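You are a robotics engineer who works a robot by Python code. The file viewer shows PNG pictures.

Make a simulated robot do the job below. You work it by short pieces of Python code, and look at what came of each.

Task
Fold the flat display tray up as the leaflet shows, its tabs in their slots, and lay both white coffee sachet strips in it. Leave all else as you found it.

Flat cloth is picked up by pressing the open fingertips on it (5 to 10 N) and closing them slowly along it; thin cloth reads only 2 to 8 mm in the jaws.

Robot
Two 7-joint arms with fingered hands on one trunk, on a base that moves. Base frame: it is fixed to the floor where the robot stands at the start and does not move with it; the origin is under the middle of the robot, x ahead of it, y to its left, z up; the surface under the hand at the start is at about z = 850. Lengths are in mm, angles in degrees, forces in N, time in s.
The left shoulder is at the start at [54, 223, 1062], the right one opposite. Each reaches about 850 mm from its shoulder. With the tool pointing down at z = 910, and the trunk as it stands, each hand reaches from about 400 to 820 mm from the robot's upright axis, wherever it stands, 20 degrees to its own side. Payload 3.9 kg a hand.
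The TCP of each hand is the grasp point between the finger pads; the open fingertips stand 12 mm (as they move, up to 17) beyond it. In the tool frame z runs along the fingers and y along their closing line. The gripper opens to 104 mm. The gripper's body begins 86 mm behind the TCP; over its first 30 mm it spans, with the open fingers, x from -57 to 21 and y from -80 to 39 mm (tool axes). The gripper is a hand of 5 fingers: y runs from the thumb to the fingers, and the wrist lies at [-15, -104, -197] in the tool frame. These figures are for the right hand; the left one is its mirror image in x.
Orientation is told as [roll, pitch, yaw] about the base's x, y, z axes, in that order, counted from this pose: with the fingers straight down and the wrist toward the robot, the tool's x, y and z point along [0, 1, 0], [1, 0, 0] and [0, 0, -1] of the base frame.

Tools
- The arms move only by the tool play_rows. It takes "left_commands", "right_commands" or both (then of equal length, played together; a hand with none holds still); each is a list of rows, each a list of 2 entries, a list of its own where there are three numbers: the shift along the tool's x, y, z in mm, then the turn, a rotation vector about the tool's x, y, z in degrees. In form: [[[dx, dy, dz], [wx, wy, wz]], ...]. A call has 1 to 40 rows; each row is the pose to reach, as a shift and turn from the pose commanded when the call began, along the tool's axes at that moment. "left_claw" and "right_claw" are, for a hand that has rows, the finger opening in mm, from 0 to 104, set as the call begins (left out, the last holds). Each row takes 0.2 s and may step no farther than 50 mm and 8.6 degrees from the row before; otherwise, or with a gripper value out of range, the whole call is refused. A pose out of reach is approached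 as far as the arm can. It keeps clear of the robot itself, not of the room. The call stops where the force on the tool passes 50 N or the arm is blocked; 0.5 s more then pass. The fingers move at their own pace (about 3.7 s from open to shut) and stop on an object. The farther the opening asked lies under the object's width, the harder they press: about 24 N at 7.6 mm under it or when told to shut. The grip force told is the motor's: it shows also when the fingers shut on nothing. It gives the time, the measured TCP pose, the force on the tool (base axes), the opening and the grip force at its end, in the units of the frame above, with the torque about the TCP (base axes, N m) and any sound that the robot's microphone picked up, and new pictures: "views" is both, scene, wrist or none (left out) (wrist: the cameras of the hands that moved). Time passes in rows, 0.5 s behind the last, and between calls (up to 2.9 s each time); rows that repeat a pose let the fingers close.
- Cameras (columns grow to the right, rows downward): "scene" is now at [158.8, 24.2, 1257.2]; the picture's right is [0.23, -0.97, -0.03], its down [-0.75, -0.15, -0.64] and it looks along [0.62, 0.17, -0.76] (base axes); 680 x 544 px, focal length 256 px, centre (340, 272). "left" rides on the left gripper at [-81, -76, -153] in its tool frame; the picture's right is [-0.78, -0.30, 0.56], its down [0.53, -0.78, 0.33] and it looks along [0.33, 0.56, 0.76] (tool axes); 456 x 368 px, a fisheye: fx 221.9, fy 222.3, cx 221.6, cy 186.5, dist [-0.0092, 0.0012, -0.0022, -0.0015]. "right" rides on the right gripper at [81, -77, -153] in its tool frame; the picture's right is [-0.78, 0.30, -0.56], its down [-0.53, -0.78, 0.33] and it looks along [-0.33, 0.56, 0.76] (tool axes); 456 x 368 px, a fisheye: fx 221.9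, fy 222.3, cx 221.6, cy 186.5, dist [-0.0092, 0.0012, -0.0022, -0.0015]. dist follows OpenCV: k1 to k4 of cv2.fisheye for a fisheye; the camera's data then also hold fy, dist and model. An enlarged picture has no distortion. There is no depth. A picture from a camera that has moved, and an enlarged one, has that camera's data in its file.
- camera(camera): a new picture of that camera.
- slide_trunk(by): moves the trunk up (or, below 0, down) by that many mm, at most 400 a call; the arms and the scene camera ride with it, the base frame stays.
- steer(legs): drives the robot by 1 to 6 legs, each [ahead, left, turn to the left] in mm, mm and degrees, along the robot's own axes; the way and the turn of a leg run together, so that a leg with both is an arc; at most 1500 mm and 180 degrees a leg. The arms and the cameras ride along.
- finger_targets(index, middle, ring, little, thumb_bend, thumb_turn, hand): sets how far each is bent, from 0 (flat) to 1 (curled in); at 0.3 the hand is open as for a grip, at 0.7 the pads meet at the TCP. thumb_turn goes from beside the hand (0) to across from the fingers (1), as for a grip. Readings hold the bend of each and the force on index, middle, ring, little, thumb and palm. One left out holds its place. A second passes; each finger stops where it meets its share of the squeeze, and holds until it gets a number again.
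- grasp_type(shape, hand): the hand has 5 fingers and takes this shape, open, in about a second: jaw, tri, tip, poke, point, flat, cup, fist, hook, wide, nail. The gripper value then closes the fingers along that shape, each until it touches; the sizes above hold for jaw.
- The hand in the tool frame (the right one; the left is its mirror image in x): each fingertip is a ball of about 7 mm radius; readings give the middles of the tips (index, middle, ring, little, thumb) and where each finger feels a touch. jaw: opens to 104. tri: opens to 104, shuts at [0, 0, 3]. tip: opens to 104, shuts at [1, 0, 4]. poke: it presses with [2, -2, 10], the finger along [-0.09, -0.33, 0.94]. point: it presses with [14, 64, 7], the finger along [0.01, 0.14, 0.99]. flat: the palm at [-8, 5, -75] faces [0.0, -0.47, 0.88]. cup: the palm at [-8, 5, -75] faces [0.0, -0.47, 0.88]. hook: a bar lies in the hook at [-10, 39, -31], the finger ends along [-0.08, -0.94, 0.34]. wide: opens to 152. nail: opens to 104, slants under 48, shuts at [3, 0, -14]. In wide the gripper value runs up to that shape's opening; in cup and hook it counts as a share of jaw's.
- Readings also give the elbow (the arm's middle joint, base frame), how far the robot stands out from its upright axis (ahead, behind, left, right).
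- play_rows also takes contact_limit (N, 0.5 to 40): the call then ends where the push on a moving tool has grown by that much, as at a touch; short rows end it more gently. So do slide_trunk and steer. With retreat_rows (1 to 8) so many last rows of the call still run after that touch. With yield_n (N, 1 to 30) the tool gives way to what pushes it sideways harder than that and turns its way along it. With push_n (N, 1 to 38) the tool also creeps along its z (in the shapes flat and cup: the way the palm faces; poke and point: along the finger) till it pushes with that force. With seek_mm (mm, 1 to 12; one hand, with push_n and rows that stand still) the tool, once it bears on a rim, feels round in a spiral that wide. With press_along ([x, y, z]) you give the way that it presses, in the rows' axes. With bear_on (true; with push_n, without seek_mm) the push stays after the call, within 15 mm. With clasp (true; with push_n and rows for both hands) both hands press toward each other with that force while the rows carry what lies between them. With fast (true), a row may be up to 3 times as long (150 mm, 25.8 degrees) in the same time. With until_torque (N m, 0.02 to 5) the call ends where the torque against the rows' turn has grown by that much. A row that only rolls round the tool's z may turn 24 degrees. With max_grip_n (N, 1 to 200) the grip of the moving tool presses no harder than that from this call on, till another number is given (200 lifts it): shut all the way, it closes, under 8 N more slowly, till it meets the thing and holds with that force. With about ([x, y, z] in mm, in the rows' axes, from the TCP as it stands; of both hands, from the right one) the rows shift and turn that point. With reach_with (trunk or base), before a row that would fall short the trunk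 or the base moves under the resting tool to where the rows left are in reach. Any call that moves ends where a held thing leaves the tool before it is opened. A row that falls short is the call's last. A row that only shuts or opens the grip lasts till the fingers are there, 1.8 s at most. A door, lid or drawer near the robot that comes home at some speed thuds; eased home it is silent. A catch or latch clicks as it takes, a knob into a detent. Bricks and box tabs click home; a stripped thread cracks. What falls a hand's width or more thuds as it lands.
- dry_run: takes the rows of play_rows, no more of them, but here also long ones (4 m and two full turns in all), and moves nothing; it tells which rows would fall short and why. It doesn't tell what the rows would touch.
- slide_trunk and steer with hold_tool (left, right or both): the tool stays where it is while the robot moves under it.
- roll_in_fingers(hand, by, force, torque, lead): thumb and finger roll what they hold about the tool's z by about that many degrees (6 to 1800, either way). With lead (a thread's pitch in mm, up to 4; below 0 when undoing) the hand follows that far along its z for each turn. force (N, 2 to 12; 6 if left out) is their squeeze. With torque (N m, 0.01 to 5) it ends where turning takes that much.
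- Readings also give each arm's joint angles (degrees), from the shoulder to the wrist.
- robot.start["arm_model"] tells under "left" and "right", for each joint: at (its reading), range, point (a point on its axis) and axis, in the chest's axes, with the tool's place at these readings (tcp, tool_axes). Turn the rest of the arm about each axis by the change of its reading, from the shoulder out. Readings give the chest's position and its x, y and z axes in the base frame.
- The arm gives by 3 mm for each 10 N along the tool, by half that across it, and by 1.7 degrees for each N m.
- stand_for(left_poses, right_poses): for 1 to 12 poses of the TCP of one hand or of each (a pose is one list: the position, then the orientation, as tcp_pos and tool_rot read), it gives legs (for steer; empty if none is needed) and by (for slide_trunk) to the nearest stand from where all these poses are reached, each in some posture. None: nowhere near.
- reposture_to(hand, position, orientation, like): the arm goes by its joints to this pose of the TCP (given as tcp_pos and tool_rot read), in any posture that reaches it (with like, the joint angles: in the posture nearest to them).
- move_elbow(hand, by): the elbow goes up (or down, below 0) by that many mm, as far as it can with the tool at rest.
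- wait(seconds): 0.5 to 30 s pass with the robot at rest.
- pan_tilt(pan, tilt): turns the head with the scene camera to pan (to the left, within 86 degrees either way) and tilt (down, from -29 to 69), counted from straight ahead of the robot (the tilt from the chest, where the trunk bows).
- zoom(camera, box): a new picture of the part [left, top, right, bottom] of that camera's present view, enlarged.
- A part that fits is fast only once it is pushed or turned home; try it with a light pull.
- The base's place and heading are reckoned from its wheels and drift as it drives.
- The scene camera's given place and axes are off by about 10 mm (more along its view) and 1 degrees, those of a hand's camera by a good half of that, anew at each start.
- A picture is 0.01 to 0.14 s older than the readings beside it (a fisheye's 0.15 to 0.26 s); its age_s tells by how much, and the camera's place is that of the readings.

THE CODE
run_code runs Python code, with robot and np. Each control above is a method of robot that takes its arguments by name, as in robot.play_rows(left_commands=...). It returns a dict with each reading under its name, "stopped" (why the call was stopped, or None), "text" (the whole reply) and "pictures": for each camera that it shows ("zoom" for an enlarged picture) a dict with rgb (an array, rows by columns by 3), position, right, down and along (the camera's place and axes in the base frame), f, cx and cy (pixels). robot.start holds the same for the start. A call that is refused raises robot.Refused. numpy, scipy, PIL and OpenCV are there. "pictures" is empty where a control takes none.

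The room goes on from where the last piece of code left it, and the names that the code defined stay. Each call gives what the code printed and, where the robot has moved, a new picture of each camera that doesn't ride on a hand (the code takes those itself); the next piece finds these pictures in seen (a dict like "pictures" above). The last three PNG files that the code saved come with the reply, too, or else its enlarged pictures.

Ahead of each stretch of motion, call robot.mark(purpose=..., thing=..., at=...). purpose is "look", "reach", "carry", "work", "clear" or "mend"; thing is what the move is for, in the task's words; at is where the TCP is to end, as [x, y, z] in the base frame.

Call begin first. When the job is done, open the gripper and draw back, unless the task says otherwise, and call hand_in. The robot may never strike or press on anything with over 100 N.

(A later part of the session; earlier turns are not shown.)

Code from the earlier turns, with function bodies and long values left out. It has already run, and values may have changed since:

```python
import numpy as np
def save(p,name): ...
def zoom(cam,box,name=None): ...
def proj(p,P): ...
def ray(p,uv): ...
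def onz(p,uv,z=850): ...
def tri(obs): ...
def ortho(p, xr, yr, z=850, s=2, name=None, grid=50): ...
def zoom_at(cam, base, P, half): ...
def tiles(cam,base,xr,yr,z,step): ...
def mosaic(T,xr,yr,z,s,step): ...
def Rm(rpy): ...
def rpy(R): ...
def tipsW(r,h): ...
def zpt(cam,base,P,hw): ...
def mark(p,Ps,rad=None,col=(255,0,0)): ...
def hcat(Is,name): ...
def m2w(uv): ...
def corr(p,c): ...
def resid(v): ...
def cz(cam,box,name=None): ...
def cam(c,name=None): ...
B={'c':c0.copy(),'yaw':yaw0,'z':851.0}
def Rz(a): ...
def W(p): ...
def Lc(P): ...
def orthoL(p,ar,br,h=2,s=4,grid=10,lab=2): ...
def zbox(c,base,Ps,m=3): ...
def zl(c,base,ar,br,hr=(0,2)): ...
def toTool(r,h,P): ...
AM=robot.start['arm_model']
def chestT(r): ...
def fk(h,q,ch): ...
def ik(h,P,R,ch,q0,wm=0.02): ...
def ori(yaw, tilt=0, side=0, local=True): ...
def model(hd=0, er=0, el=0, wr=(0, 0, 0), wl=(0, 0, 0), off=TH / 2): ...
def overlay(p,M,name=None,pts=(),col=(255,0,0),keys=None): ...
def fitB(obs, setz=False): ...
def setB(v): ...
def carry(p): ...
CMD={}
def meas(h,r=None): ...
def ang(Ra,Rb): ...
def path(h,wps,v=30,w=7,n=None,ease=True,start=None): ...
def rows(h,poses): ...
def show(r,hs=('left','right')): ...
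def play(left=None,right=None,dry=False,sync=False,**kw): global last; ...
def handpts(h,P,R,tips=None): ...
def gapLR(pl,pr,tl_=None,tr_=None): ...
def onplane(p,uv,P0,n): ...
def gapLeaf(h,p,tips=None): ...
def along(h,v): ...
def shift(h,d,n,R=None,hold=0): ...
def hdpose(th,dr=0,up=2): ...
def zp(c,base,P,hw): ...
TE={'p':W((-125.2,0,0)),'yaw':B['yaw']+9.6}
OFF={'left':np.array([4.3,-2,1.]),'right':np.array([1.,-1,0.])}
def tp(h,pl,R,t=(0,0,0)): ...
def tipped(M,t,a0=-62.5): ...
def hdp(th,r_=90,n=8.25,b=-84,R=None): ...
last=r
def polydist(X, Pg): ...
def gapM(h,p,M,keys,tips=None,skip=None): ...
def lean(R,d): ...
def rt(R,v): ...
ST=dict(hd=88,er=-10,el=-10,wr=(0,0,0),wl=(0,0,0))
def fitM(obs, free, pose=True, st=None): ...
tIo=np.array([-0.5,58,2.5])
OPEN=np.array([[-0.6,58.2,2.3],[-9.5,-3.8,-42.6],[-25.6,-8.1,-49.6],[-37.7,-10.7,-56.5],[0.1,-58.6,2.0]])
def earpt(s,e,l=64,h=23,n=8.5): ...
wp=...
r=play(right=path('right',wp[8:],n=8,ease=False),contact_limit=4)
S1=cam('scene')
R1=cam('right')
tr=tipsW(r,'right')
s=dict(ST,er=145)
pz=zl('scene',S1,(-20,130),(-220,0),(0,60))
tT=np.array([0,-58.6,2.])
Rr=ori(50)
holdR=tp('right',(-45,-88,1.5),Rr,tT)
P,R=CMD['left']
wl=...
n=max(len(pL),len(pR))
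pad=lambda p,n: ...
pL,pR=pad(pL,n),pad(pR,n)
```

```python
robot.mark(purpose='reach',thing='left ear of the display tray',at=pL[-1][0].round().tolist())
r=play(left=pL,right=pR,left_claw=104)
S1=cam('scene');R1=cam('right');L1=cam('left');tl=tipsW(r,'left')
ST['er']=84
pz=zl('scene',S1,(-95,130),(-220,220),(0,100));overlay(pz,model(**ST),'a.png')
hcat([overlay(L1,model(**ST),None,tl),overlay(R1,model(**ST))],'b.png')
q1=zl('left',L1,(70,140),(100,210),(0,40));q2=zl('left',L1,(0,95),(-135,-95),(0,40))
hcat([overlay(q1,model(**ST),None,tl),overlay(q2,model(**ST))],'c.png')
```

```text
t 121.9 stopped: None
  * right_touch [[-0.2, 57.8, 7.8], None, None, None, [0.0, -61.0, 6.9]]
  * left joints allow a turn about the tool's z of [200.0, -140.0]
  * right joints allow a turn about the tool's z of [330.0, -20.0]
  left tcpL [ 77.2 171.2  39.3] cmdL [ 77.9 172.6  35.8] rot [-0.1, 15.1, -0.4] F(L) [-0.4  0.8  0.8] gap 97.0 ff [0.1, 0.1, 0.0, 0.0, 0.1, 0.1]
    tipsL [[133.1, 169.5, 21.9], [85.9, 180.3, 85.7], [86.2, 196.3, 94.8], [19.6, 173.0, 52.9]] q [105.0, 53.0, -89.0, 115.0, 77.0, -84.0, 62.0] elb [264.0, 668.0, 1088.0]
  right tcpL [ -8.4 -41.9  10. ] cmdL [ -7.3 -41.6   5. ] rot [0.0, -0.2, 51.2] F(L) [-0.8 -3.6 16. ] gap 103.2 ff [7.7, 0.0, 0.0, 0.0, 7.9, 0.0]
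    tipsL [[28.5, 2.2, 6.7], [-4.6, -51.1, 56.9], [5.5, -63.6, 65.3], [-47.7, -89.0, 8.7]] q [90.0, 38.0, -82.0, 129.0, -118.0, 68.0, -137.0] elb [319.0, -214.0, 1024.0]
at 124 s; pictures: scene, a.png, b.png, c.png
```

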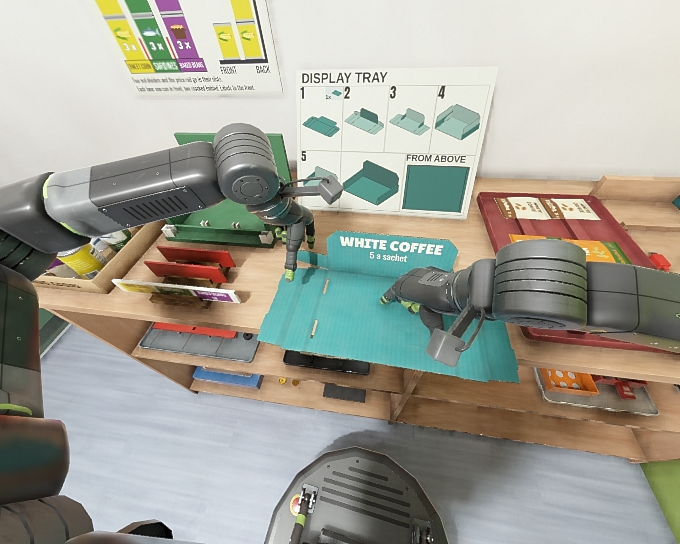

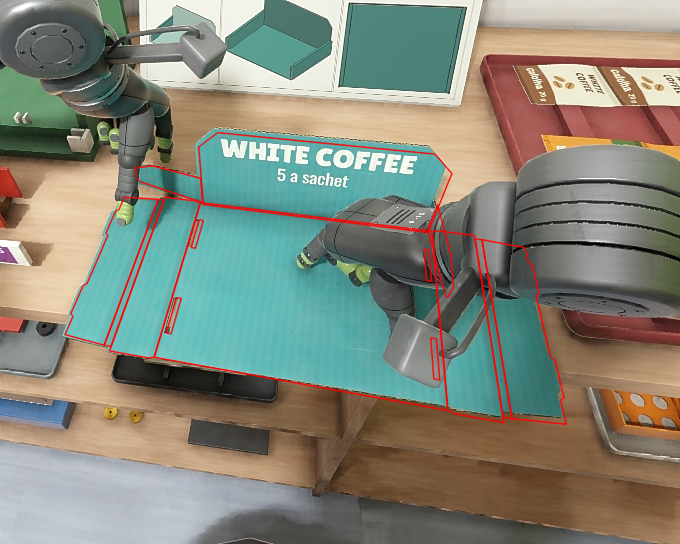

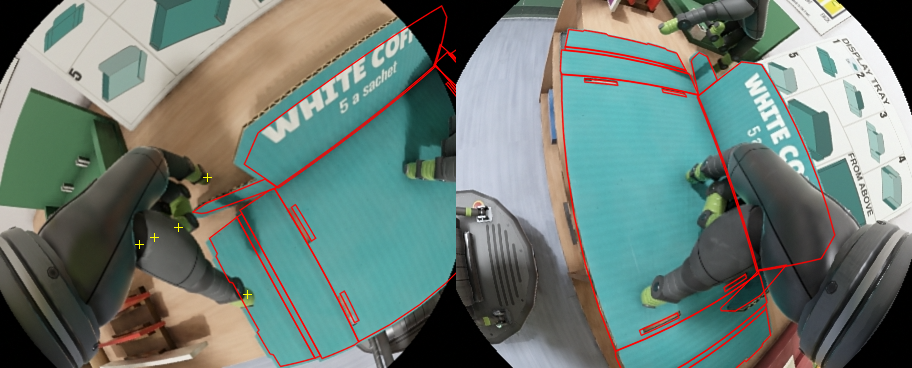

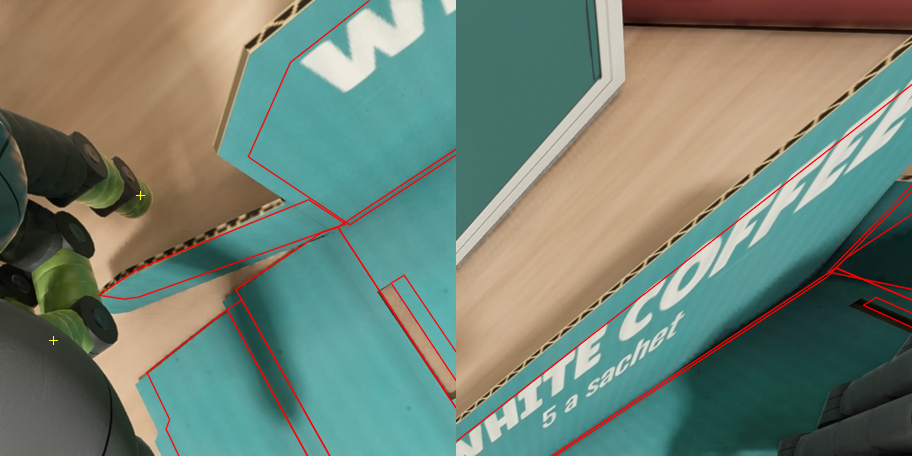

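```python
q3=zl('right',R1,(-10,95),(-170,-95),(0,45))
q4=zl('right',R1,(-70,110),(95,210),(0,100))
hcat([overlay(q3,model(**ST),keys=['ear']),overlay(q4,{})],'a.png')
p1=zl('scene',S1,(-95,120),(80,215),(0,100));p2=zl('scene',S1,(-95,120),(-215,-90),(0,100))
overlay(p1,{},'b.png');overlay(p2,{},'c.png')
```

```text
at 127 s; pictures: a.png, b.png, c.png
```

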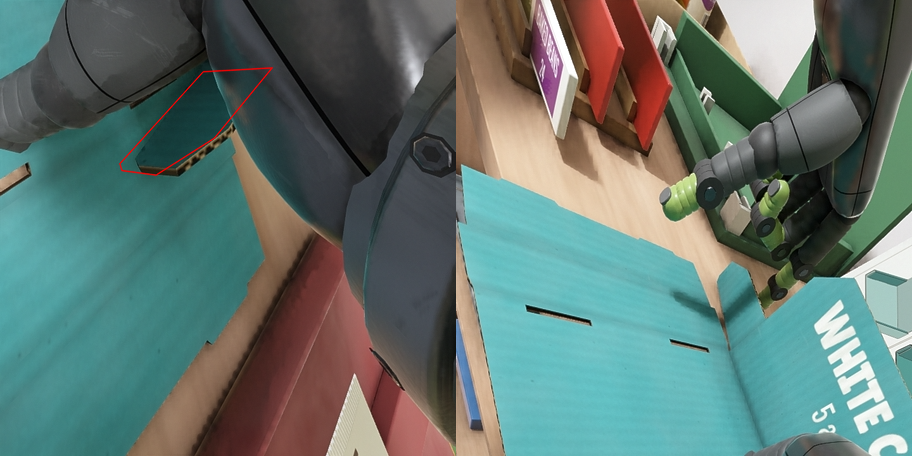

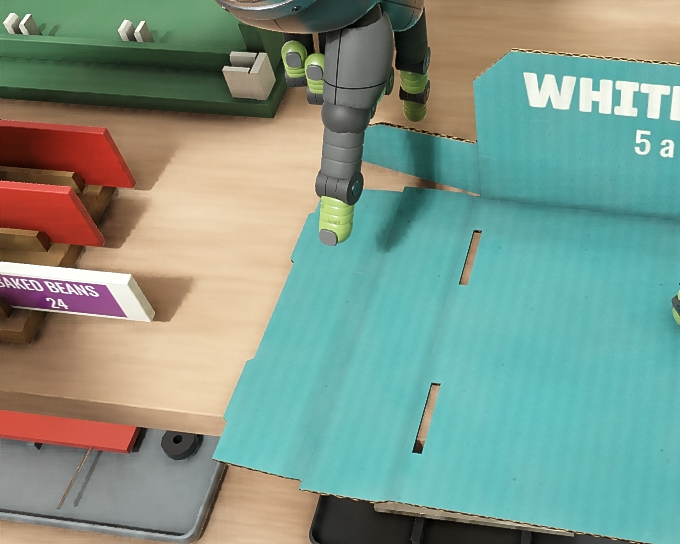

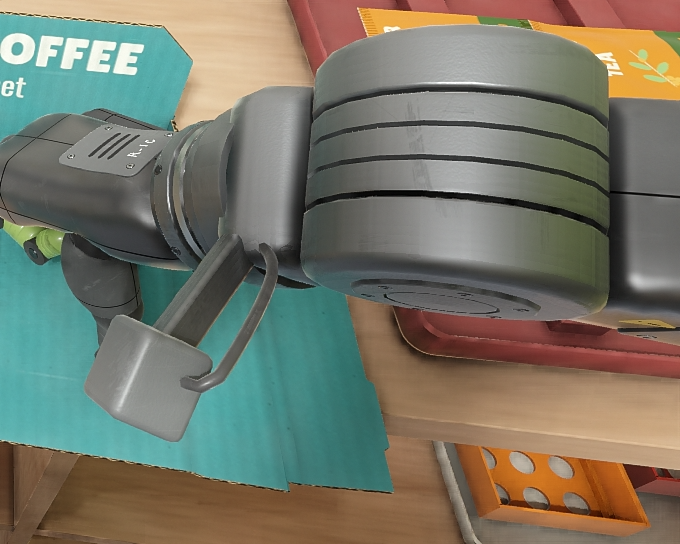

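```python
v,s=fitM([(p1,(471,258),'slot11',None),(p1,(427,418),'slot1-1',None),(p1,(213,458),'w1_2',1),(p2,(393,491),'w-1_2',1),(p1,(512,51),'hd',3),(p1,(474,80),'hd',4),(p2,(165,29),'hd',2),(p2,(192,62),'hd',1),(p1,(385,125),'ear1',4)],['hd','el'])
setB(v);ST.update(s)
v2,s2=fitM([(q4,(559-456,315),'slot1-1',None),(q4,(689-456,345),'slot11',None),(q3,(264,259),'w-1_2',10),(q3,(139,166),'ear-1',3,-1.25),(q3,(176,168),'ear-1',4,-1.25),(q3,(135,134),'ear-1',2,-1.25)],['hd','er'])
ST['er']=s2['er']
v3,s3=fitM([(q1,(249,51),'hd',3),(q1,(220,153),'hd',4),(q1,(136,379),'w1_2',10),(q1,(379,289),'slot11',2),(q1,(394,280),'slot11',1)],['hd'])
print(ST,Lc(TE['p']),TE['yaw']-B['yaw'])
```

```text
fit [402.5 223.7   2.3  81.1 -15.2] ['hd', 'el'] res [0.3 0.3 0.4 0.6 0.1 0.7 0.8 0.6 1.2]
fit [402.7 222.5   2.1  91.1  85.1] ['hd', 'er'] res [ 1.2  1.7  0.1  0.7 15.4 15.1]
fit [402.4 224.1   2.   81.2] ['hd'] res [0.6 0.6 0.8 0.3 1. ]
{'hd': np.float64(81.06262014553946), 'er': np.float64(85.05390911782479), 'el': np.float64(-15.184813814892262), 'wr': [0, 0, 0], 'wl': [0, 0, 0]} [-54.7   17.34   0.  ] 2.1916221229017325
at 127 s; pictures: none, as the robot has not moved
```

```python
v2,s2=fitM([(q4,(559-456,315),'slot1-1',None),(q4,(689-456,345),'slot11',None),(q3,(264,259),'w-1_2',10),(q3,(177,176),'ear-1',3,-1.25),(q3,(140,171),'ear-1',2,-1.25)],['er'])
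ST['er']=s2['er']
overlay(q3,model(**ST),'a.png',keys=['ear','w-1'])
```

```text
fit [402.2 224.    1.9  82.1] ['er'] res [0.1 0.7 1.  0.5 0.3]
at 127 s; pictures: a.png
```

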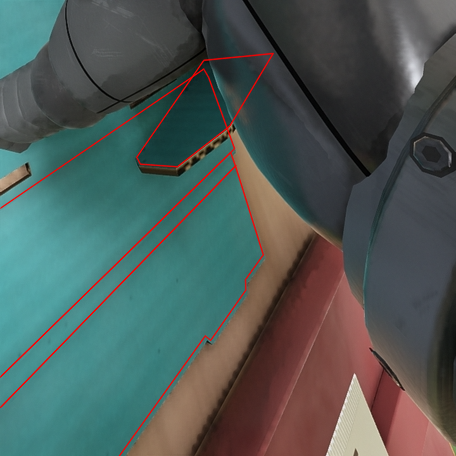

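```python
OFF['left']=np.array([1,1.5,-3.5])
wp=[tp('left',earpt(1,e,h=21),ori(-2-28*(e+27)/172,-15),tIo) for e in(0,25,50,75,100,124,147)]
pL=path('left',wp,v=17,w=6)
print(len(pL),[round(gapLR(p,CMD['right'],OPEN,OPEN)) for p in pL],[gapM('left',p,model(**ST,off=0),['hd'],OPEN) for p in pL])
assert min(gapLR(p,CMD['right'],OPEN,OPEN) for p in pL)>15
robot.mark(purpose='work',thing='left ear of the display tray',at=wp[-1][0].round().tolist())
r=play(left=pL)
S1=cam('scene');L1=cam('left');R1=cam('right');tl=tipsW(r,'left')
s=dict(ST,el=147)
hcat([overlay(zp('left',L1,tl[0],60),model(**s),None,tl),overlay(R1,model(**s))],'b.png')
```

```text
16 [126, 128, 132, 137, 140, 144, 135, 125, 112, 100, 88, 78, 69, 63, 60, 59] [39, 40, 43, 46, 47, 50, 52, 53, 56, 55, 55, 52, 46, 39, 34, 32]
t 130.5 stopped: None
  * right_touch [[2.2, 57.9, 8.0], None, None, None, [3.0, -65.4, 6.5]]
  * left joints allow a turn about the tool's z of [200.0, -150.0]
  left tcpL [ 4.8 99.4 42.8] cmdL [ 4.4 99.1 38.8] rot [-0.1, 15.0, -28.0] F(L) [-0.3 -0.1  0.3] gap 97.3 ff [0.2, 0.0, 0.0, 0.0, 0.1, 0.0]
    tipsL [[42.3, 76.1, 25.9], [16.8, 103.3, 89.2], [24.7, 117.2, 98.3], [-44.9, 128.5, 56.3]] q [105.0, 49.0, -87.0, 126.0, 81.0, -80.0, 52.0] elb [286.0, 650.0, 1092.0]
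  right tcpL [-10.2 -44.2  10.1] cmdL [ -9.8 -44.8   5. ] rot [0.0, -0.4, 51.2] F(L) [ 0.7 -0.1 15.1] gap 89.1 ff [9.5, 0.1, 0.1, 0.0, 6.1, 0.0]
    tipsL [[26.9, -2.8, 6.1], [-6.7, -53.6, 57.0], [3.2, -66.2, 65.3], [-49.1, -87.9, 8.6]] q [90.0, 38.0, -82.0, 129.0, -118.0, 68.0, -137.0] elb [320.0, -211.0, 1023.0]
at 132 s; pictures: scene, b.png
```

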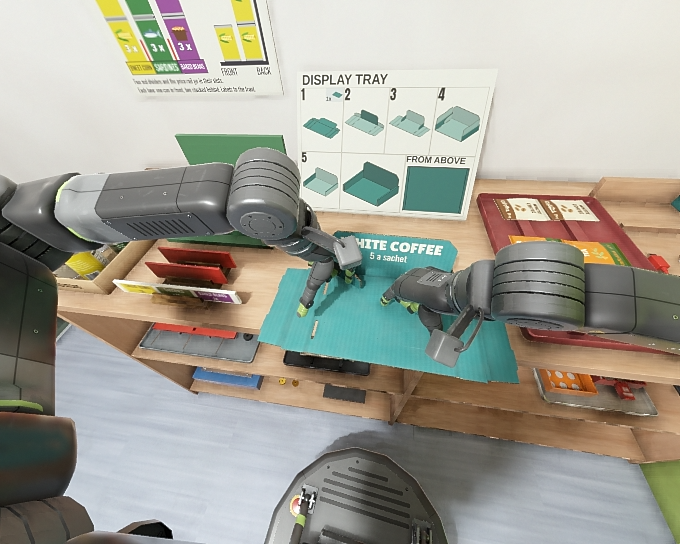

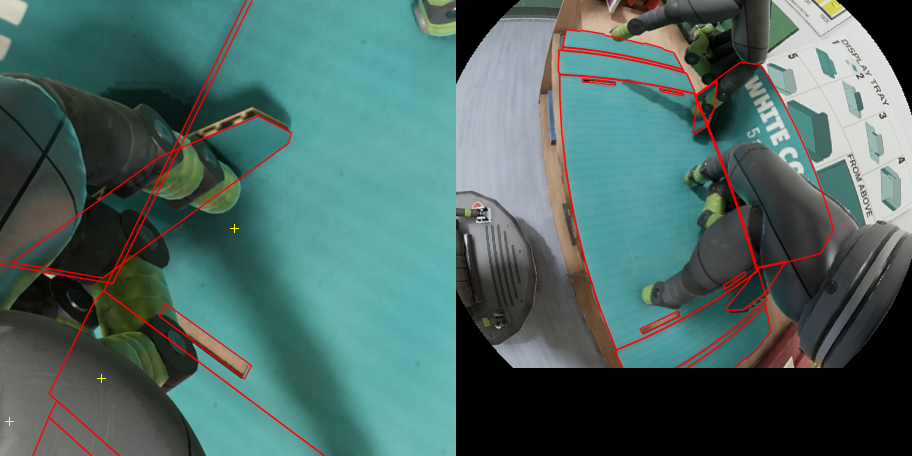

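```python
print(last['left_fingertips'],last['left_bend']);print(last['right_fingertips'],last['right_bend'])
print(Lc(np.array([372.9,483.4,899.1])),Lc(np.array([363.1,478.75,874.9])),Lc(np.array([348.5,723.5,904])),Lc(np.array([449.4,537.5,865])))
for b in(-210,-120,0,120,210):
    print(b,Lc(TE['p'])[0]-(b-Lc(TE['p'])[1])*np.tan(np.radians(TE['yaw']-B['yaw'])))
q=zp('left',L1,tl[0],60);q4=zbox('right',R1,[tl[0]+[-30,0,-30],tl[0]+[40,0,70]])
hcat([overlay(q,{},None,tl),overlay(q4,{},None,tl)],'a.png')
```

```text
[[-1.2, 47.0, 4.9], [9.3, -3.9, -47.0], [25.3, -6.5, -55.8], [35.9, -8.1, -61.9], [0.0, -59.1, 1.9]] [0.38, 0.93, 0.95, 0.96, 0.33, 0.97]
[[-0.7, 55.6, 4.4], [-8.8, -4.4, -46.9], [-24.6, -7.4, -55.3], [-36.2, -7.4, -61.6], [0.6, -58.5, 1.1]] [0.33, 0.93, 0.95, 0.96, 0.38, 0.97]
[-19.1 260.7  48.9] [-29.08 256.45  24.7 ] [-33.81 501.59  53.8 ] [ 59.51 311.67  14.8 ]
-210 -45.99665286647118
-120 -49.44092482886991
0 -54.03328744540155
120 -58.625650061933186
210 -62.069922024331916
at 134 s; pictures: a.png
```

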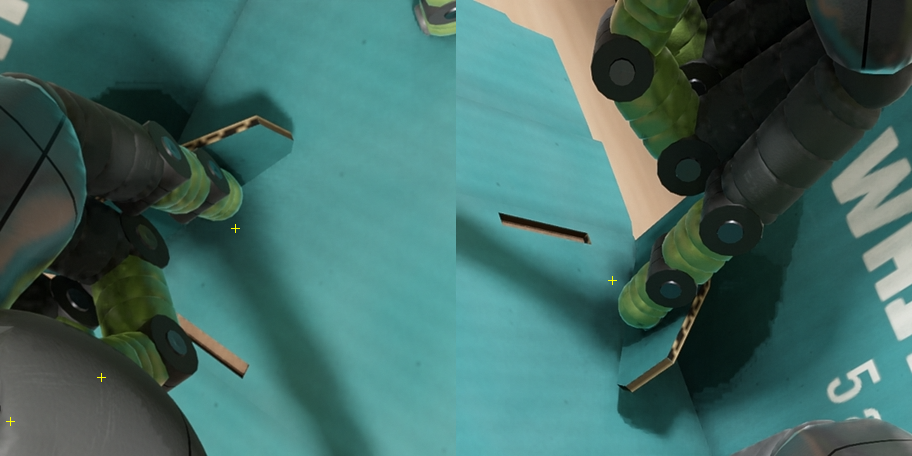

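```python
N33=np.array([[2,24.5,-13],[-8.6,-3.6,-47],[-24.6,-7.4,-55.3],[-36.2,-7.4,-61.6],[2.2,-24.6,-14.8]])
def TT(P): return (np.asarray(P,float)-TE['p'])@Rz(TE['yaw'])   # table frame: x from the front edge
print(TT([372.9,483.4,899.1]),TT([363.1,478.75,874.9]),TT([348.5,723.5,904]),TT([449.4,537.5,865]),TT([394,686.7,912]))
print('rack',TT(onz(p1,(275,117),850.2)),'red',TT(onz(p2,(412,352),850.2)),TT(onz(p2,(395,310),850.2)))
OBS={'rail':((10,232,0),(34,490,58)),'div':((50,280,0),(115,465,66)),'rack':((175,230,0),(400,500,62)),'cans':((5,495,0),(380,800,130)),'red':((45,-530,0),(440,-232,24)),'table':((0,-900,-25),(450,900,0))}
def gapO(h,p,tips=None,keys=None):
    A,ra=handpts(h,*p,tips);A=TT(A);o={}
    for k,(lo,hi) in OBS.items():
        if keys and k not in keys: continue
        o[k]=round(float((np.linalg.norm(np.maximum(np.maximum(np.array(lo)-A,A-np.array(hi)),0),axis=1)-ra).min()))
    k=min(o,key=o.get);return k,o[k]
tH={'left':np.array([-1.5,-24.6,-14.8]),'right':np.array([1.5,-24.6,-14.8])}
Rw=ori(-68,30)
wl=[tp('left',(14,70,27),ori(-35,-11),tIo),tp('left',(-55,170,62),ori(-52,8),tH['left']),tp('left',(-82,222,22),ori(-65,26),tH['left']),tp('left',(-81,225,-5),Rw,tH['left'])]
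pL=path('left',wl,v=20,w=6.5)
print(len(pL),[gapO('left',p,N33) for p in pL]);print([round(gapLR(p,CMD['right'],OPEN,OPEN)) for p in pL])
play(left=pL,dry=True)
```

```text
[ 44.87 241.82  48.9 ] [ 34.74 237.96  24.7 ] [ 39.39 483.1   53.8 ] [125.38 289.75  14.8 ] [ 81.87 442.84  61.8 ]
rack [200.74 235.06   0.  ] red [  35.4  -254.14    0.  ] [  58.79 -252.63    0.  ]
16 [('table', 37), ('table', 37), ('table', 37), ('table', 38), ('table', 41), ('table', 46), ('table', 50), ('table', 51), ('table', 49), ('rail', 37), ('rail', 25), ('rail', 15), ('rail', 1), ('rail', -5), ('rail', -6), ('rail', -6)]
[58, 54, 53, 54, 60, 68, 78, 88, 99, 113, 130, 144, 150, 153, 154, 155]
every row is in reach
left fingertips at the last pose, as now bent (base frame): [[347.0, 374.0, 871.0], [323.0, 449.0, 883.0], [335.0, 461.0, 888.0], [344.0, 470.0, 894.0], [305.0, 466.0, 813.0]]
at 136 s; pictures: scene
```

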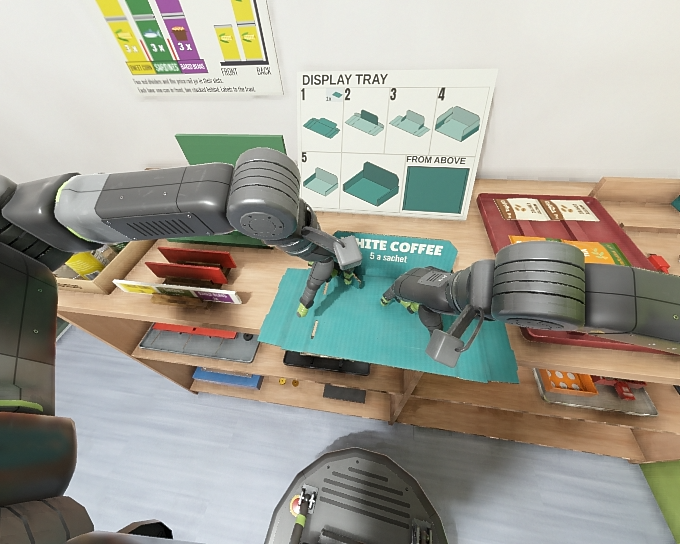

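```python
OBS.update({'rail':((30,234,0),(50,490,58)),'div':((70,280,0),(135,465,66)),'rack':((198,233,0),(400,500,62)),'red':((35,-540,0),(440,-244,24))})
Rw=rt(ori(-62,30),[0,8,0])
wl=[tp('left',(14,70,27),ori(-35,-11),tIo),tp('left',(-55,170,62),ori(-50,8),tH['left']),tp('left',(-83,219,22),rt(ori(-60,26),[0,6,0]),tH['left']),tp('left',(-84,223,-5),Rw,tH['left'])]
pL=path('left',wl,v=17,w=6)
g=[gapO('left',p,N33) for p in pL];print(len(pL),g,[gapM('left',p,model(**ST,off=0),['w1_2','w1_0'],N33) for p in pL])
assert min(x[1] for x in g)>=7
robot.mark(purpose='reach',thing='left side wall of the display tray',at=pL[-1][0].round().tolist())
r=play(left=pL,left_claw=33)
S1=cam('scene');L1=cam('left');R1=cam('right');tl=tipsW(r,'left');print(r['left_fingertips'])
ST['el']=84
q1=zl('left',L1,(-100,-30),(150,240),(-20,10));q2=zl('right',R1,(-110,-30),(150,250),(-20,60))
hcat([overlay(q1,model(**ST),None,tl),overlay(q2,model(**ST),None,tl)],'a.png')
p1=zl('scene',S1,(-110,120),(60,280),(0,100));overlay(p1,model(**ST),'b.png',tl)
q4=zl('right',R1,(-10,110),(95,170),(0,100));hcat([overlay(q4,model(**ST)),overlay(L1,model(**ST))],'c.png')
```

```text
17 [('table', 37), ('table', 37), ('table', 37), ('table', 37), ('table', 39), ('table', 43), ('table', 48), ('table', 51), ('table', 50), ('table', 46), ('table', 38), ('table', 30), ('table', 22), ('table', 15), ('table', 12), ('table', 9), ('table', 7)] [53, 52, 51, 50, 48, 49, 51, 52, 51, 47, 39, 28, 17, 9, 4, 5, 6]
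t 139.5 stopped: None
  * left hand out of reach, approached as far as the arm can row 11 (row 11: joint 4 at its end (1 is at the shoulder); short by 17.0 mm and 5.0 degrees)
  * right_touch [[3.2, 58.8, 8.5], None, None, None, [2.8, -63.8, 6.7]]
  * left joints allow a turn about the tool's z of [210.0, 0.0]
  left tcpL [-39.2 163.4  48.4] cmdL [-66.5 201.   -8.7] rot [0.5, -11.7, -49.8] F(L) [ 1.   0.6 -0.2] gap 33.0 ff [0.1, 0.0, 0.0, 0.1, 0.0, 0.0]
    tipsL [[-28.4, 145.6, 67.5], [-40.4, 179.4, 93.7], [-30.5, 192.7, 101.9], [-57.1, 183.1, 58.7]] q [95.0, 87.0, -84.0, 144.0, 83.0, -44.0, 11.0] elb [98.0, 742.0, 1065.0]
  right tcpL [-10.3 -44.   10.3] cmdL [ -9.8 -44.8   5. ] rot [-0.1, -0.5, 51.4] F(L) [ 2.9 -1.5 15.8] gap 87.0 ff [8.7, 0.0, 0.1, 0.0, 7.2, 0.0]
    tipsL [[26.0, -2.3, 8.5], [-6.8, -53.3, 57.2], [3.1, -66.0, 65.6], [-49.7, -87.9, 9.1]] q [90.0, 38.0, -82.0, 129.0, -118.0, 67.0, -138.0] elb [320.0, -212.0, 1027.0]
[[-2.3, 24.2, -14.5], [9.3, -3.9, -47.0], [25.3, -6.5, -55.8], [36.5, -7.3, -63.2], [-1.9, -23.8, -15.5]]
at 142 s; pictures: scene, a.png, b.png, c.png
```

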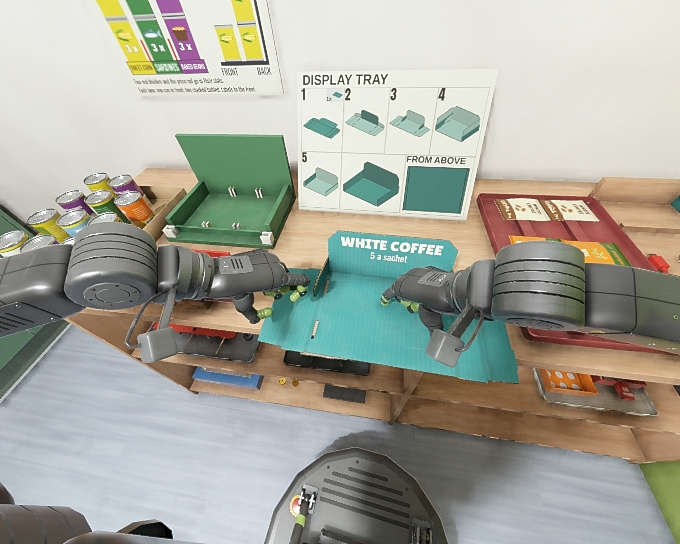

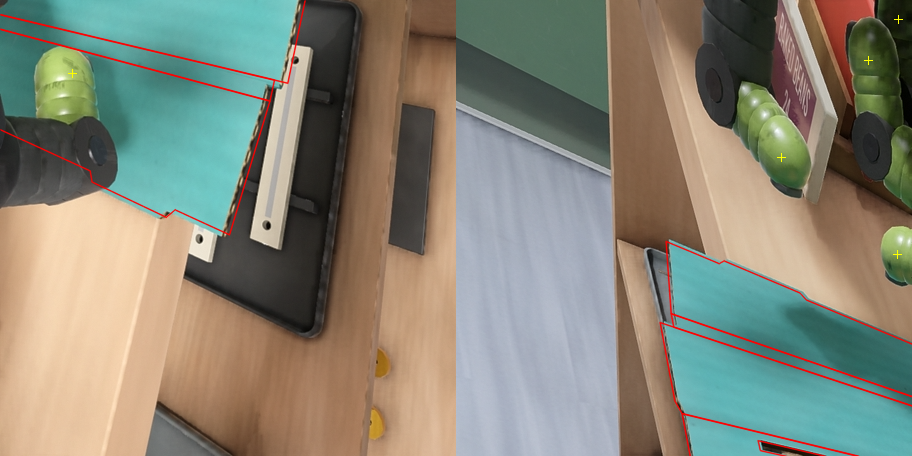

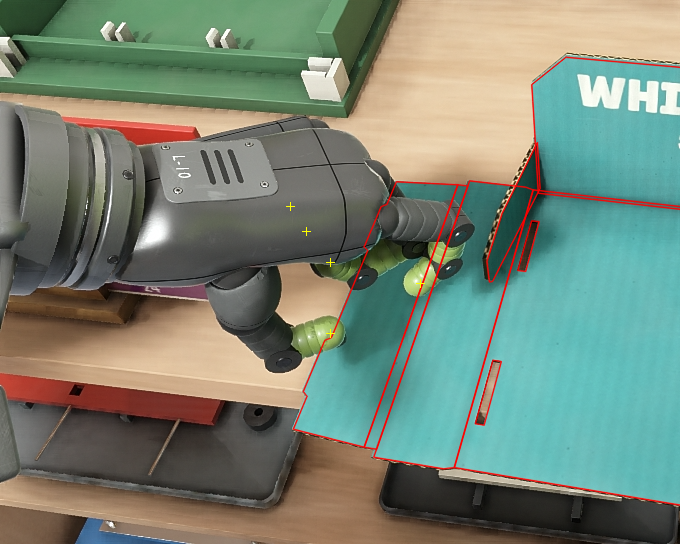

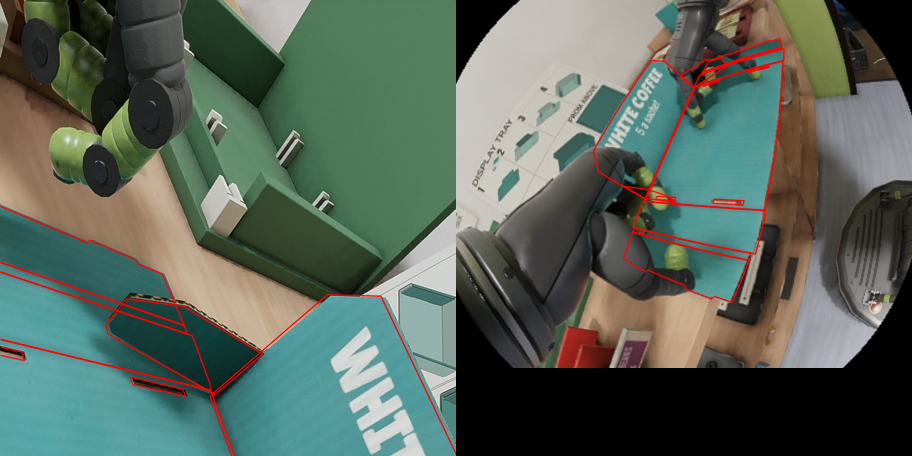

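```python
def play(left=None,right=None,dry=False,sync=False,check=True,**kw):
    global last
    a={}
    if left is not None and right is not None:
        n=max(len(left),len(right));left=left+[left[-1]]*(n-len(left));right=right+[right[-1]]*(n-len(right))
    if left is not None: a['left_commands']=rows('left',left)
    if right is not None: a['right_commands']=rows('right',right)
    if dry or check:
        t=robot.dry_run(**a)['text']
        if dry: print(t);return
        if not t.startswith('every row is in reach'): raise RuntimeError(t)
    r=robot.play_rows(**a,**kw);last=r
    short=any('out of reach' in k for k in r)
    for h,ps in(('left',left),('right',right)):
        if ps is not None:
            if r['stopped'] or short or sync or 'push_n' in kw or 'yield_n' in kw:
                P,R=meas(h,r);CMD[h]=(P+BIAS[h],R)
            else: CMD[h]=ps[-1]
    show(r);return r
BIAS={'left':np.array([0,0,-3.]),'right':np.array([1.,0,1.5])}
P,R=meas('left');CMD['left']=(P+BIAS['left'],R)
ch=chestT(last)
def reach(h,p):
    sh=ch[0]+ch[1]@np.array(AM[h]['point'][1]);return round(float(np.linalg.norm(p[0]+p[1]@[15 if h=='left' else -15,-104,-197]-sh)))
print(reach('left',CMD['left']))
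def wallpt(s,th,l,n=9.75,a=-75):
    t=np.radians(th);return np.array([a,s*(121.5+l*np.cos(t)+n*np.sin(t)),1.25+l*np.sin(t)-n*np.cos(t)])
for yw,ln in((-68,0),(-72,4),(-76,6),(-80,8)):
    Rw=rt(ori(yw,30),[0,ln,0]);a=tp('left',(-84,223,-5),Rw,tH['left']);b=tp('left',wallpt(1,-2,80),Rw,tH['left']);c=tp('left',wallpt(1,90,75),rt(ori(yw-4,22),[0,0,0]),tH['left'])
    print(yw,ln,[(reach('left',x),gapO('left',x,N33,['rail','div'])) for x in(a,b,c)])
```

```text
238
-68 0 [(293, ('rail', 6)), (290, ('rail', 5)), (248, ('rail', 95))]
-72 4 [(291, ('rail', 11)), (288, ('rail', 10)), (258, ('rail', 92))]
-76 6 [(295, ('rail', 14)), (292, ('rail', 12)), (268, ('rail', 90))]
-80 8 [(300, ('rail', 16)), (297, ('rail', 12)), (277, ('rail', 88))]
at 142 s; pictures: none, as the robot has not moved
```

```python
Rw=rt(ori(-80,30),[0,10,0])
wl=[tp('left',(-72,205,52),rt(ori(-68,20),[0,3,0]),tH['left']),tp('left',(-83,220,22),rt(ori(-77,27),[0,8,0]),tH['left']),tp('left',(-83,223,-6),Rw,tH['left'])]
pL=path('left',wl,v=17,w=6)
g=[gapO('left',p,N33) for p in pL];print(len(pL),g,[gapM('left',p,model(**ST,off=0),['w1_2','w1_0'],N33) for p in pL])
assert min(x[1] for x in g)>=5
r=play(left=pL)
S1=cam('scene');L1=cam('left');R1=cam('right');tl=tipsW(r,'left');print(r['left_fingertips'])
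q1=zl('left',L1,(-110,-30),(150,260),(-20,10));q2=zl('right',R1,(-110,-20),(150,260),(-20,60))
hcat([overlay(q1,model(**ST),None,tl),overlay(q2,model(**ST),None,tl)],'a.png')
p1=zl('scene',S1,(-110,20),(140,300),(0,100));overlay(p1,model(**ST),'b.png',tl)
```

```text
10 [('table', 46), ('table', 45), ('table', 44), ('table', 42), ('table', 39), ('table', 30), ('table', 19), ('table', 12), ('table', 12), ('table', 12)] [47, 46, 45, 42, 39, 27, 14, 5, 5, 7]
t 146.3 stopped: None
  * right_touch [[3.0, 58.4, 8.4], None, None, None, [2.5, -63.9, 8.1]]
  * left joints allow a turn about the tool's z of [170.0, -30.0]
  left tcpL [-72.2 197.8  -6.7] cmdL [-73.1 197.2  -9.6] rot [10.5, -30.1, -77.5] F(L) [ 0.7  0.6 -0.4] gap 33.0 ff [0.1, 0.1, 0.1, 0.1, 0.0, 0.0]
    tipsL [[-74.5, 183.1, 17.4], [-76.5, 224.9, 32.8], [-64.0, 235.3, 41.5], [-81.8, 224.6, -5.8]] q [96.0, 101.0, -110.0, 133.0, 150.0, -32.0, -97.0] elb [11.0, 743.0, 1056.0]
  right tcpL [-10.4 -44.1  10.4] cmdL [ -9.8 -44.8   5. ] rot [-0.1, -0.6, 51.4] F(L) [ 3.2 -1.6 15.1] gap 87.2 ff [8.3, 0.0, 0.0, 0.1, 7.1, 0.1]
    tipsL [[25.6, -3.5, 7.7], [-7.0, -53.5, 57.3], [2.9, -66.2, 65.7], [-49.8, -88.0, 9.1]] q [90.0, 38.0, -82.0, 129.0, -118.0, 68.0, -138.0] elb [321.0, -213.0, 1027.0]
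[[-2.3, 24.2, -14.5], [9.3, -3.9, -47.0], [25.3, -6.5, -55.8], [36.5, -7.3, -63.2], [-1.9, -23.8, -15.5]]
at 148 s; pictures: scene, a.png, b.png
```

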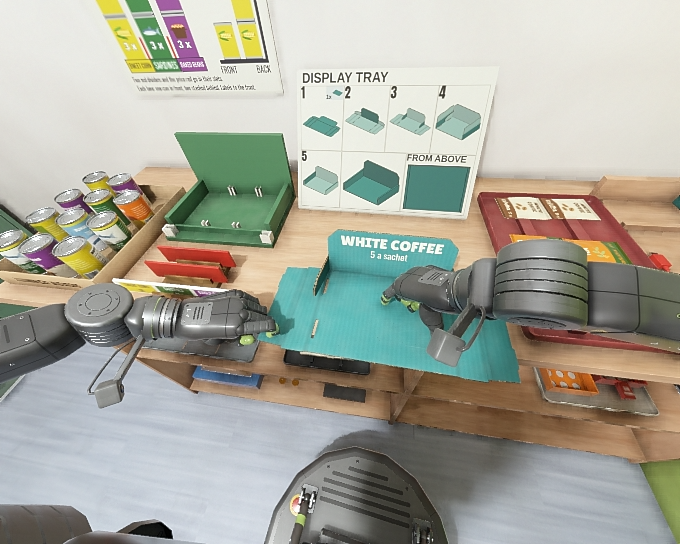

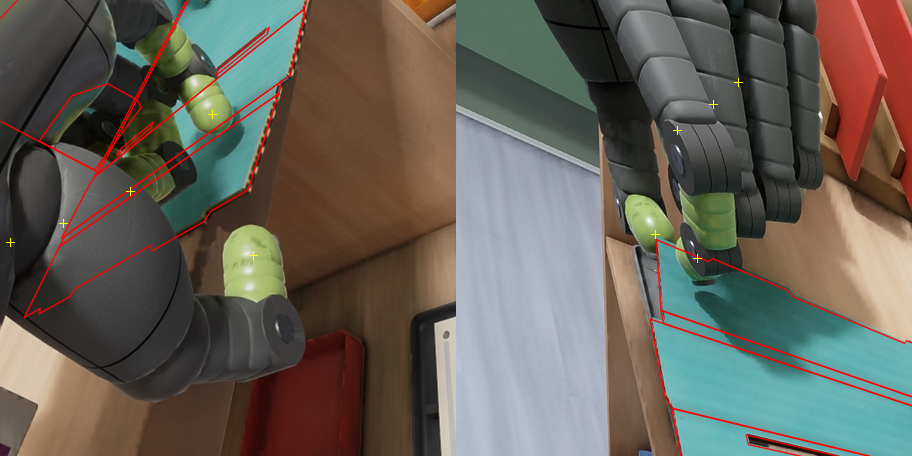

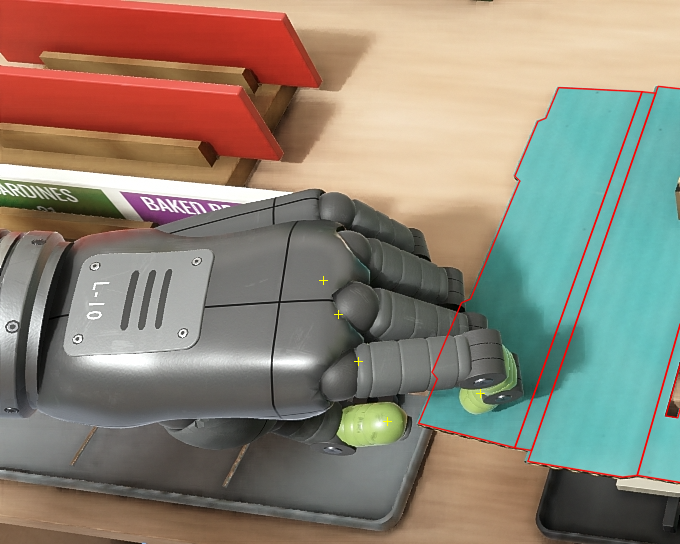

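```python
def wpose(h,th,l,tilt,yaw=80,ln=10,a=-75):
    s=1 if h=='left' else -1
    return tp(h,wallpt(s,th,l,a=a),rt(ori(-s*yaw,tilt),[0,s*ln,0]),tH[h])
wl=[tp('left',(-78,212,-10),Rw,tH['left']),tp('left',(-75,202,-9.5),Rw,tH['left']),wpose('left',5,80,30),wpose('left',20,79,29),wpose('left',35,78,28),wpose('left',50,77,26,ln=7)]
pL=path('left',wl,v=11,w=6)
g=[gapO('left',p,N33) for p in pL];print(len(pL),g)
robot.mark(purpose='work',thing='left side wall of the display tray',at=wpose('left',90,75,22)[0].round().tolist())
r=play(left=pL+[pL[-1]]*2)
S1=cam('scene');L1=cam('left');R1=cam('right');tl=tipsW(r,'left')
s=dict(ST,wl=(50,0,0))
q1=zl('left',L1,(-100,-30),(110,200),(0,80));q2=zl('right',R1,(-100,100),(110,200),(0,80))
hcat([overlay(q1,model(**s),None,tl),overlay(q2,model(**s),None,tl)],'a.png')
p1=zl('scene',S1,(-100,100),(100,220),(0,100));overlay(p1,model(**s),'b.png',tl)
```

```text
13 [('table', 11), ('table', 8), ('table', 5), ('table', 4), ('table', 4), ('table', 5), ('table', 11), ('table', 18), ('table', 25), ('table', 33), ('table', 39), ('table', 43), ('table', 44)]
t 151.4 stopped: None
  * left_mean force [0.32, 0.93, -2.42]
  * left_touch [None, None, None, None, [-3.0, -18.1, -16.0]]
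  * right_mean force [2.22, -1.43, 16.13]
  * right_touch [[2.9, 59.2, 8.7], None, None, None, [3.4, -63.9, 7.1]]
  * left joints allow a turn about the tool's z of [190.0, -10.0]
  left tcpL [-64.3 152.7  50.9] cmdL [-65.8 152.5  48.2] rot [7.4, -26.3, -77.7] F(L) [ 1.4  0.7 -3.5] gap 33.1 ff [0.1, 0.0, 0.0, 0.1, 2.1, 0.1]
    tipsL [[-65.7, 136.8, 74.2], [-65.5, 177.6, 92.0], [-52.2, 187.1, 100.5], [-72.6, 180.4, 53.8]] q [97.0, 93.0, -95.0, 138.0, 131.0, -33.0, -61.0] elb [58.0, 747.0, 1057.0]
  right tcpL [-10.4 -44.   10.4] cmdL [ -9.8 -44.8   5. ] rot [-0.1, -0.6, 51.4] F(L) [ 2.3 -1.9 15.5] gap 87.1 ff [9.0, 0.0, 0.0, 0.1, 7.1, 0.1]
    tipsL [[25.6, -3.4, 7.7], [-7.0, -53.4, 57.3], [2.9, -66.1, 65.7], [-49.8, -87.9, 9.1]] q [90.0, 38.0, -82.0, 129.0, -118.0, 68.0, -138.0] elb [321.0, -213.0, 1027.0]
at 153 s; pictures: scene, a.png, b.png
```

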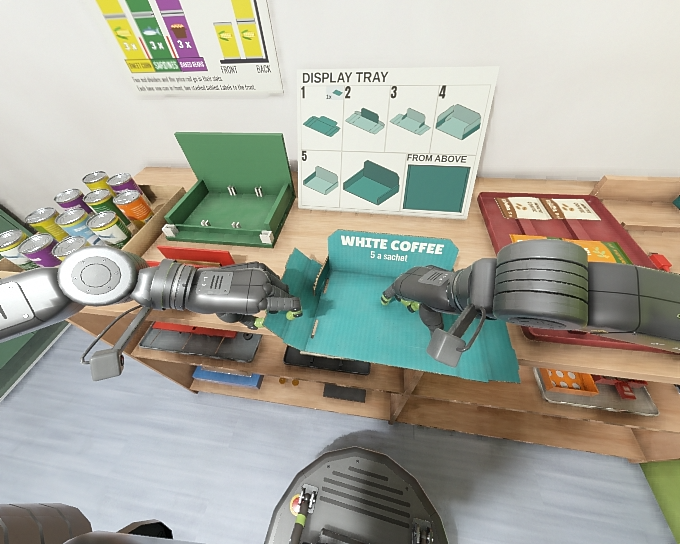

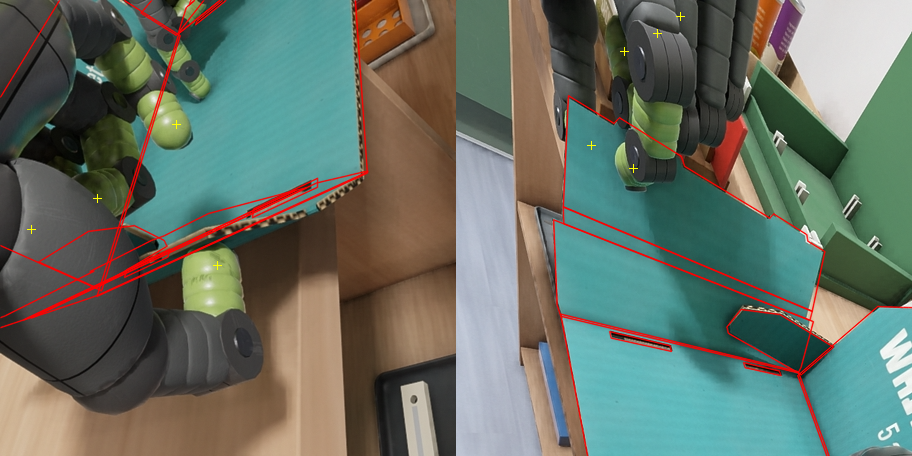

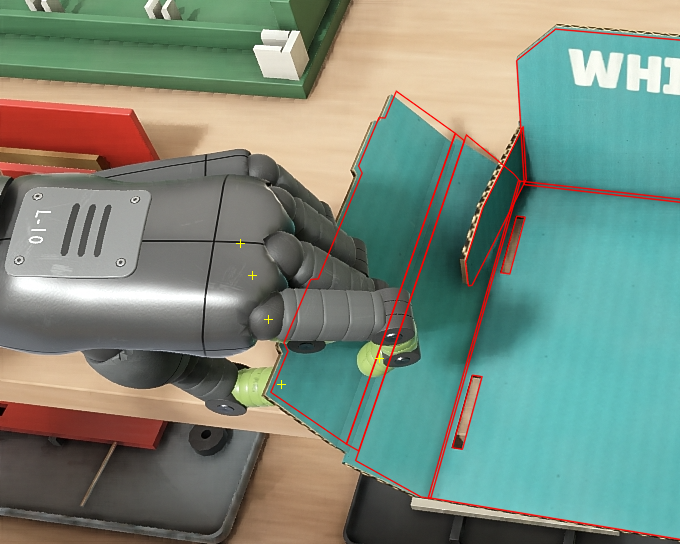

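```python
wl=[wpose('left',65,76,25,ln=5,yaw=82),wpose('left',80,74.5,23,ln=3,yaw=84),wpose('left',97,73,22,ln=0,yaw=86)]
pL=path('left',wl,v=12,w=6)
r=play(left=pL+[pL[-1]]*2)
S1=cam('scene');L1=cam('left');R1=cam('right');tl=tipsW(r,'left')
s=dict(ST,wl=(89,7,7),el=90)
q1=zl('left',L1,(-100,-30),(80,160),(0,90));q2=zl('right',R1,(-100,100),(100,130),(0,90))
hcat([overlay(q1,model(**s),None,tl,keys=['w1']),overlay(q2,model(**s),None,tl)],'a.png')
p1=zl('scene',S1,(-100,100),(80,170),(0,100));overlay(p1,model(**s),'b.png',tl)
```

```text
t 157.4 stopped: None
  * left_mean force [0.56, 1.93, 0.05]
  * left_touch [None, None, None, None, [2.1, -17.6, -8.2]]
  * right_mean force [1.92, -1.36, 16.61]
  * right_touch [[3.1, 58.7, 9.6], None, None, None, [3.8, -64.1, 8.4]]
  * left joints allow a turn about the tool's z of [190.0, -20.0]
  left tcpL [-67.9  95.9  70.5] cmdL [-70.5  95.6  66.9] rot [0.5, -22.0, -83.8] F(L) [ 1.   1.5 -0.3] gap 32.9 ff [0.1, 0.0, 0.0, 0.1, 1.8, 0.1]
    tipsL [[-69.2, 78.8, 93.0], [-60.5, 117.7, 112.7], [-45.0, 124.6, 120.0], [-71.7, 123.5, 76.2]] q [104.0, 77.0, -95.0, 135.0, 127.0, -39.0, -44.0] elb [147.0, 733.0, 1069.0]
  right tcpL [-10.3 -44.   10.5] cmdL [ -9.8 -44.8   5. ] rot [-0.1, -0.6, 51.4] F(L) [ 2.8 -1.2 16.1] gap 87.1 ff [9.4, 0.0, 0.0, 0.1, 7.2, 0.1]
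    tipsL [[25.7, -3.4, 7.8], [-6.9, -53.4, 57.4], [3.0, -66.1, 65.8], [-49.7, -87.9, 9.2]] q [90.0, 38.0, -82.0, 129.0, -118.0, 68.0, -138.0] elb [321.0, -213.0, 1027.0]
at 159 s; pictures: scene, a.png, b.png
```

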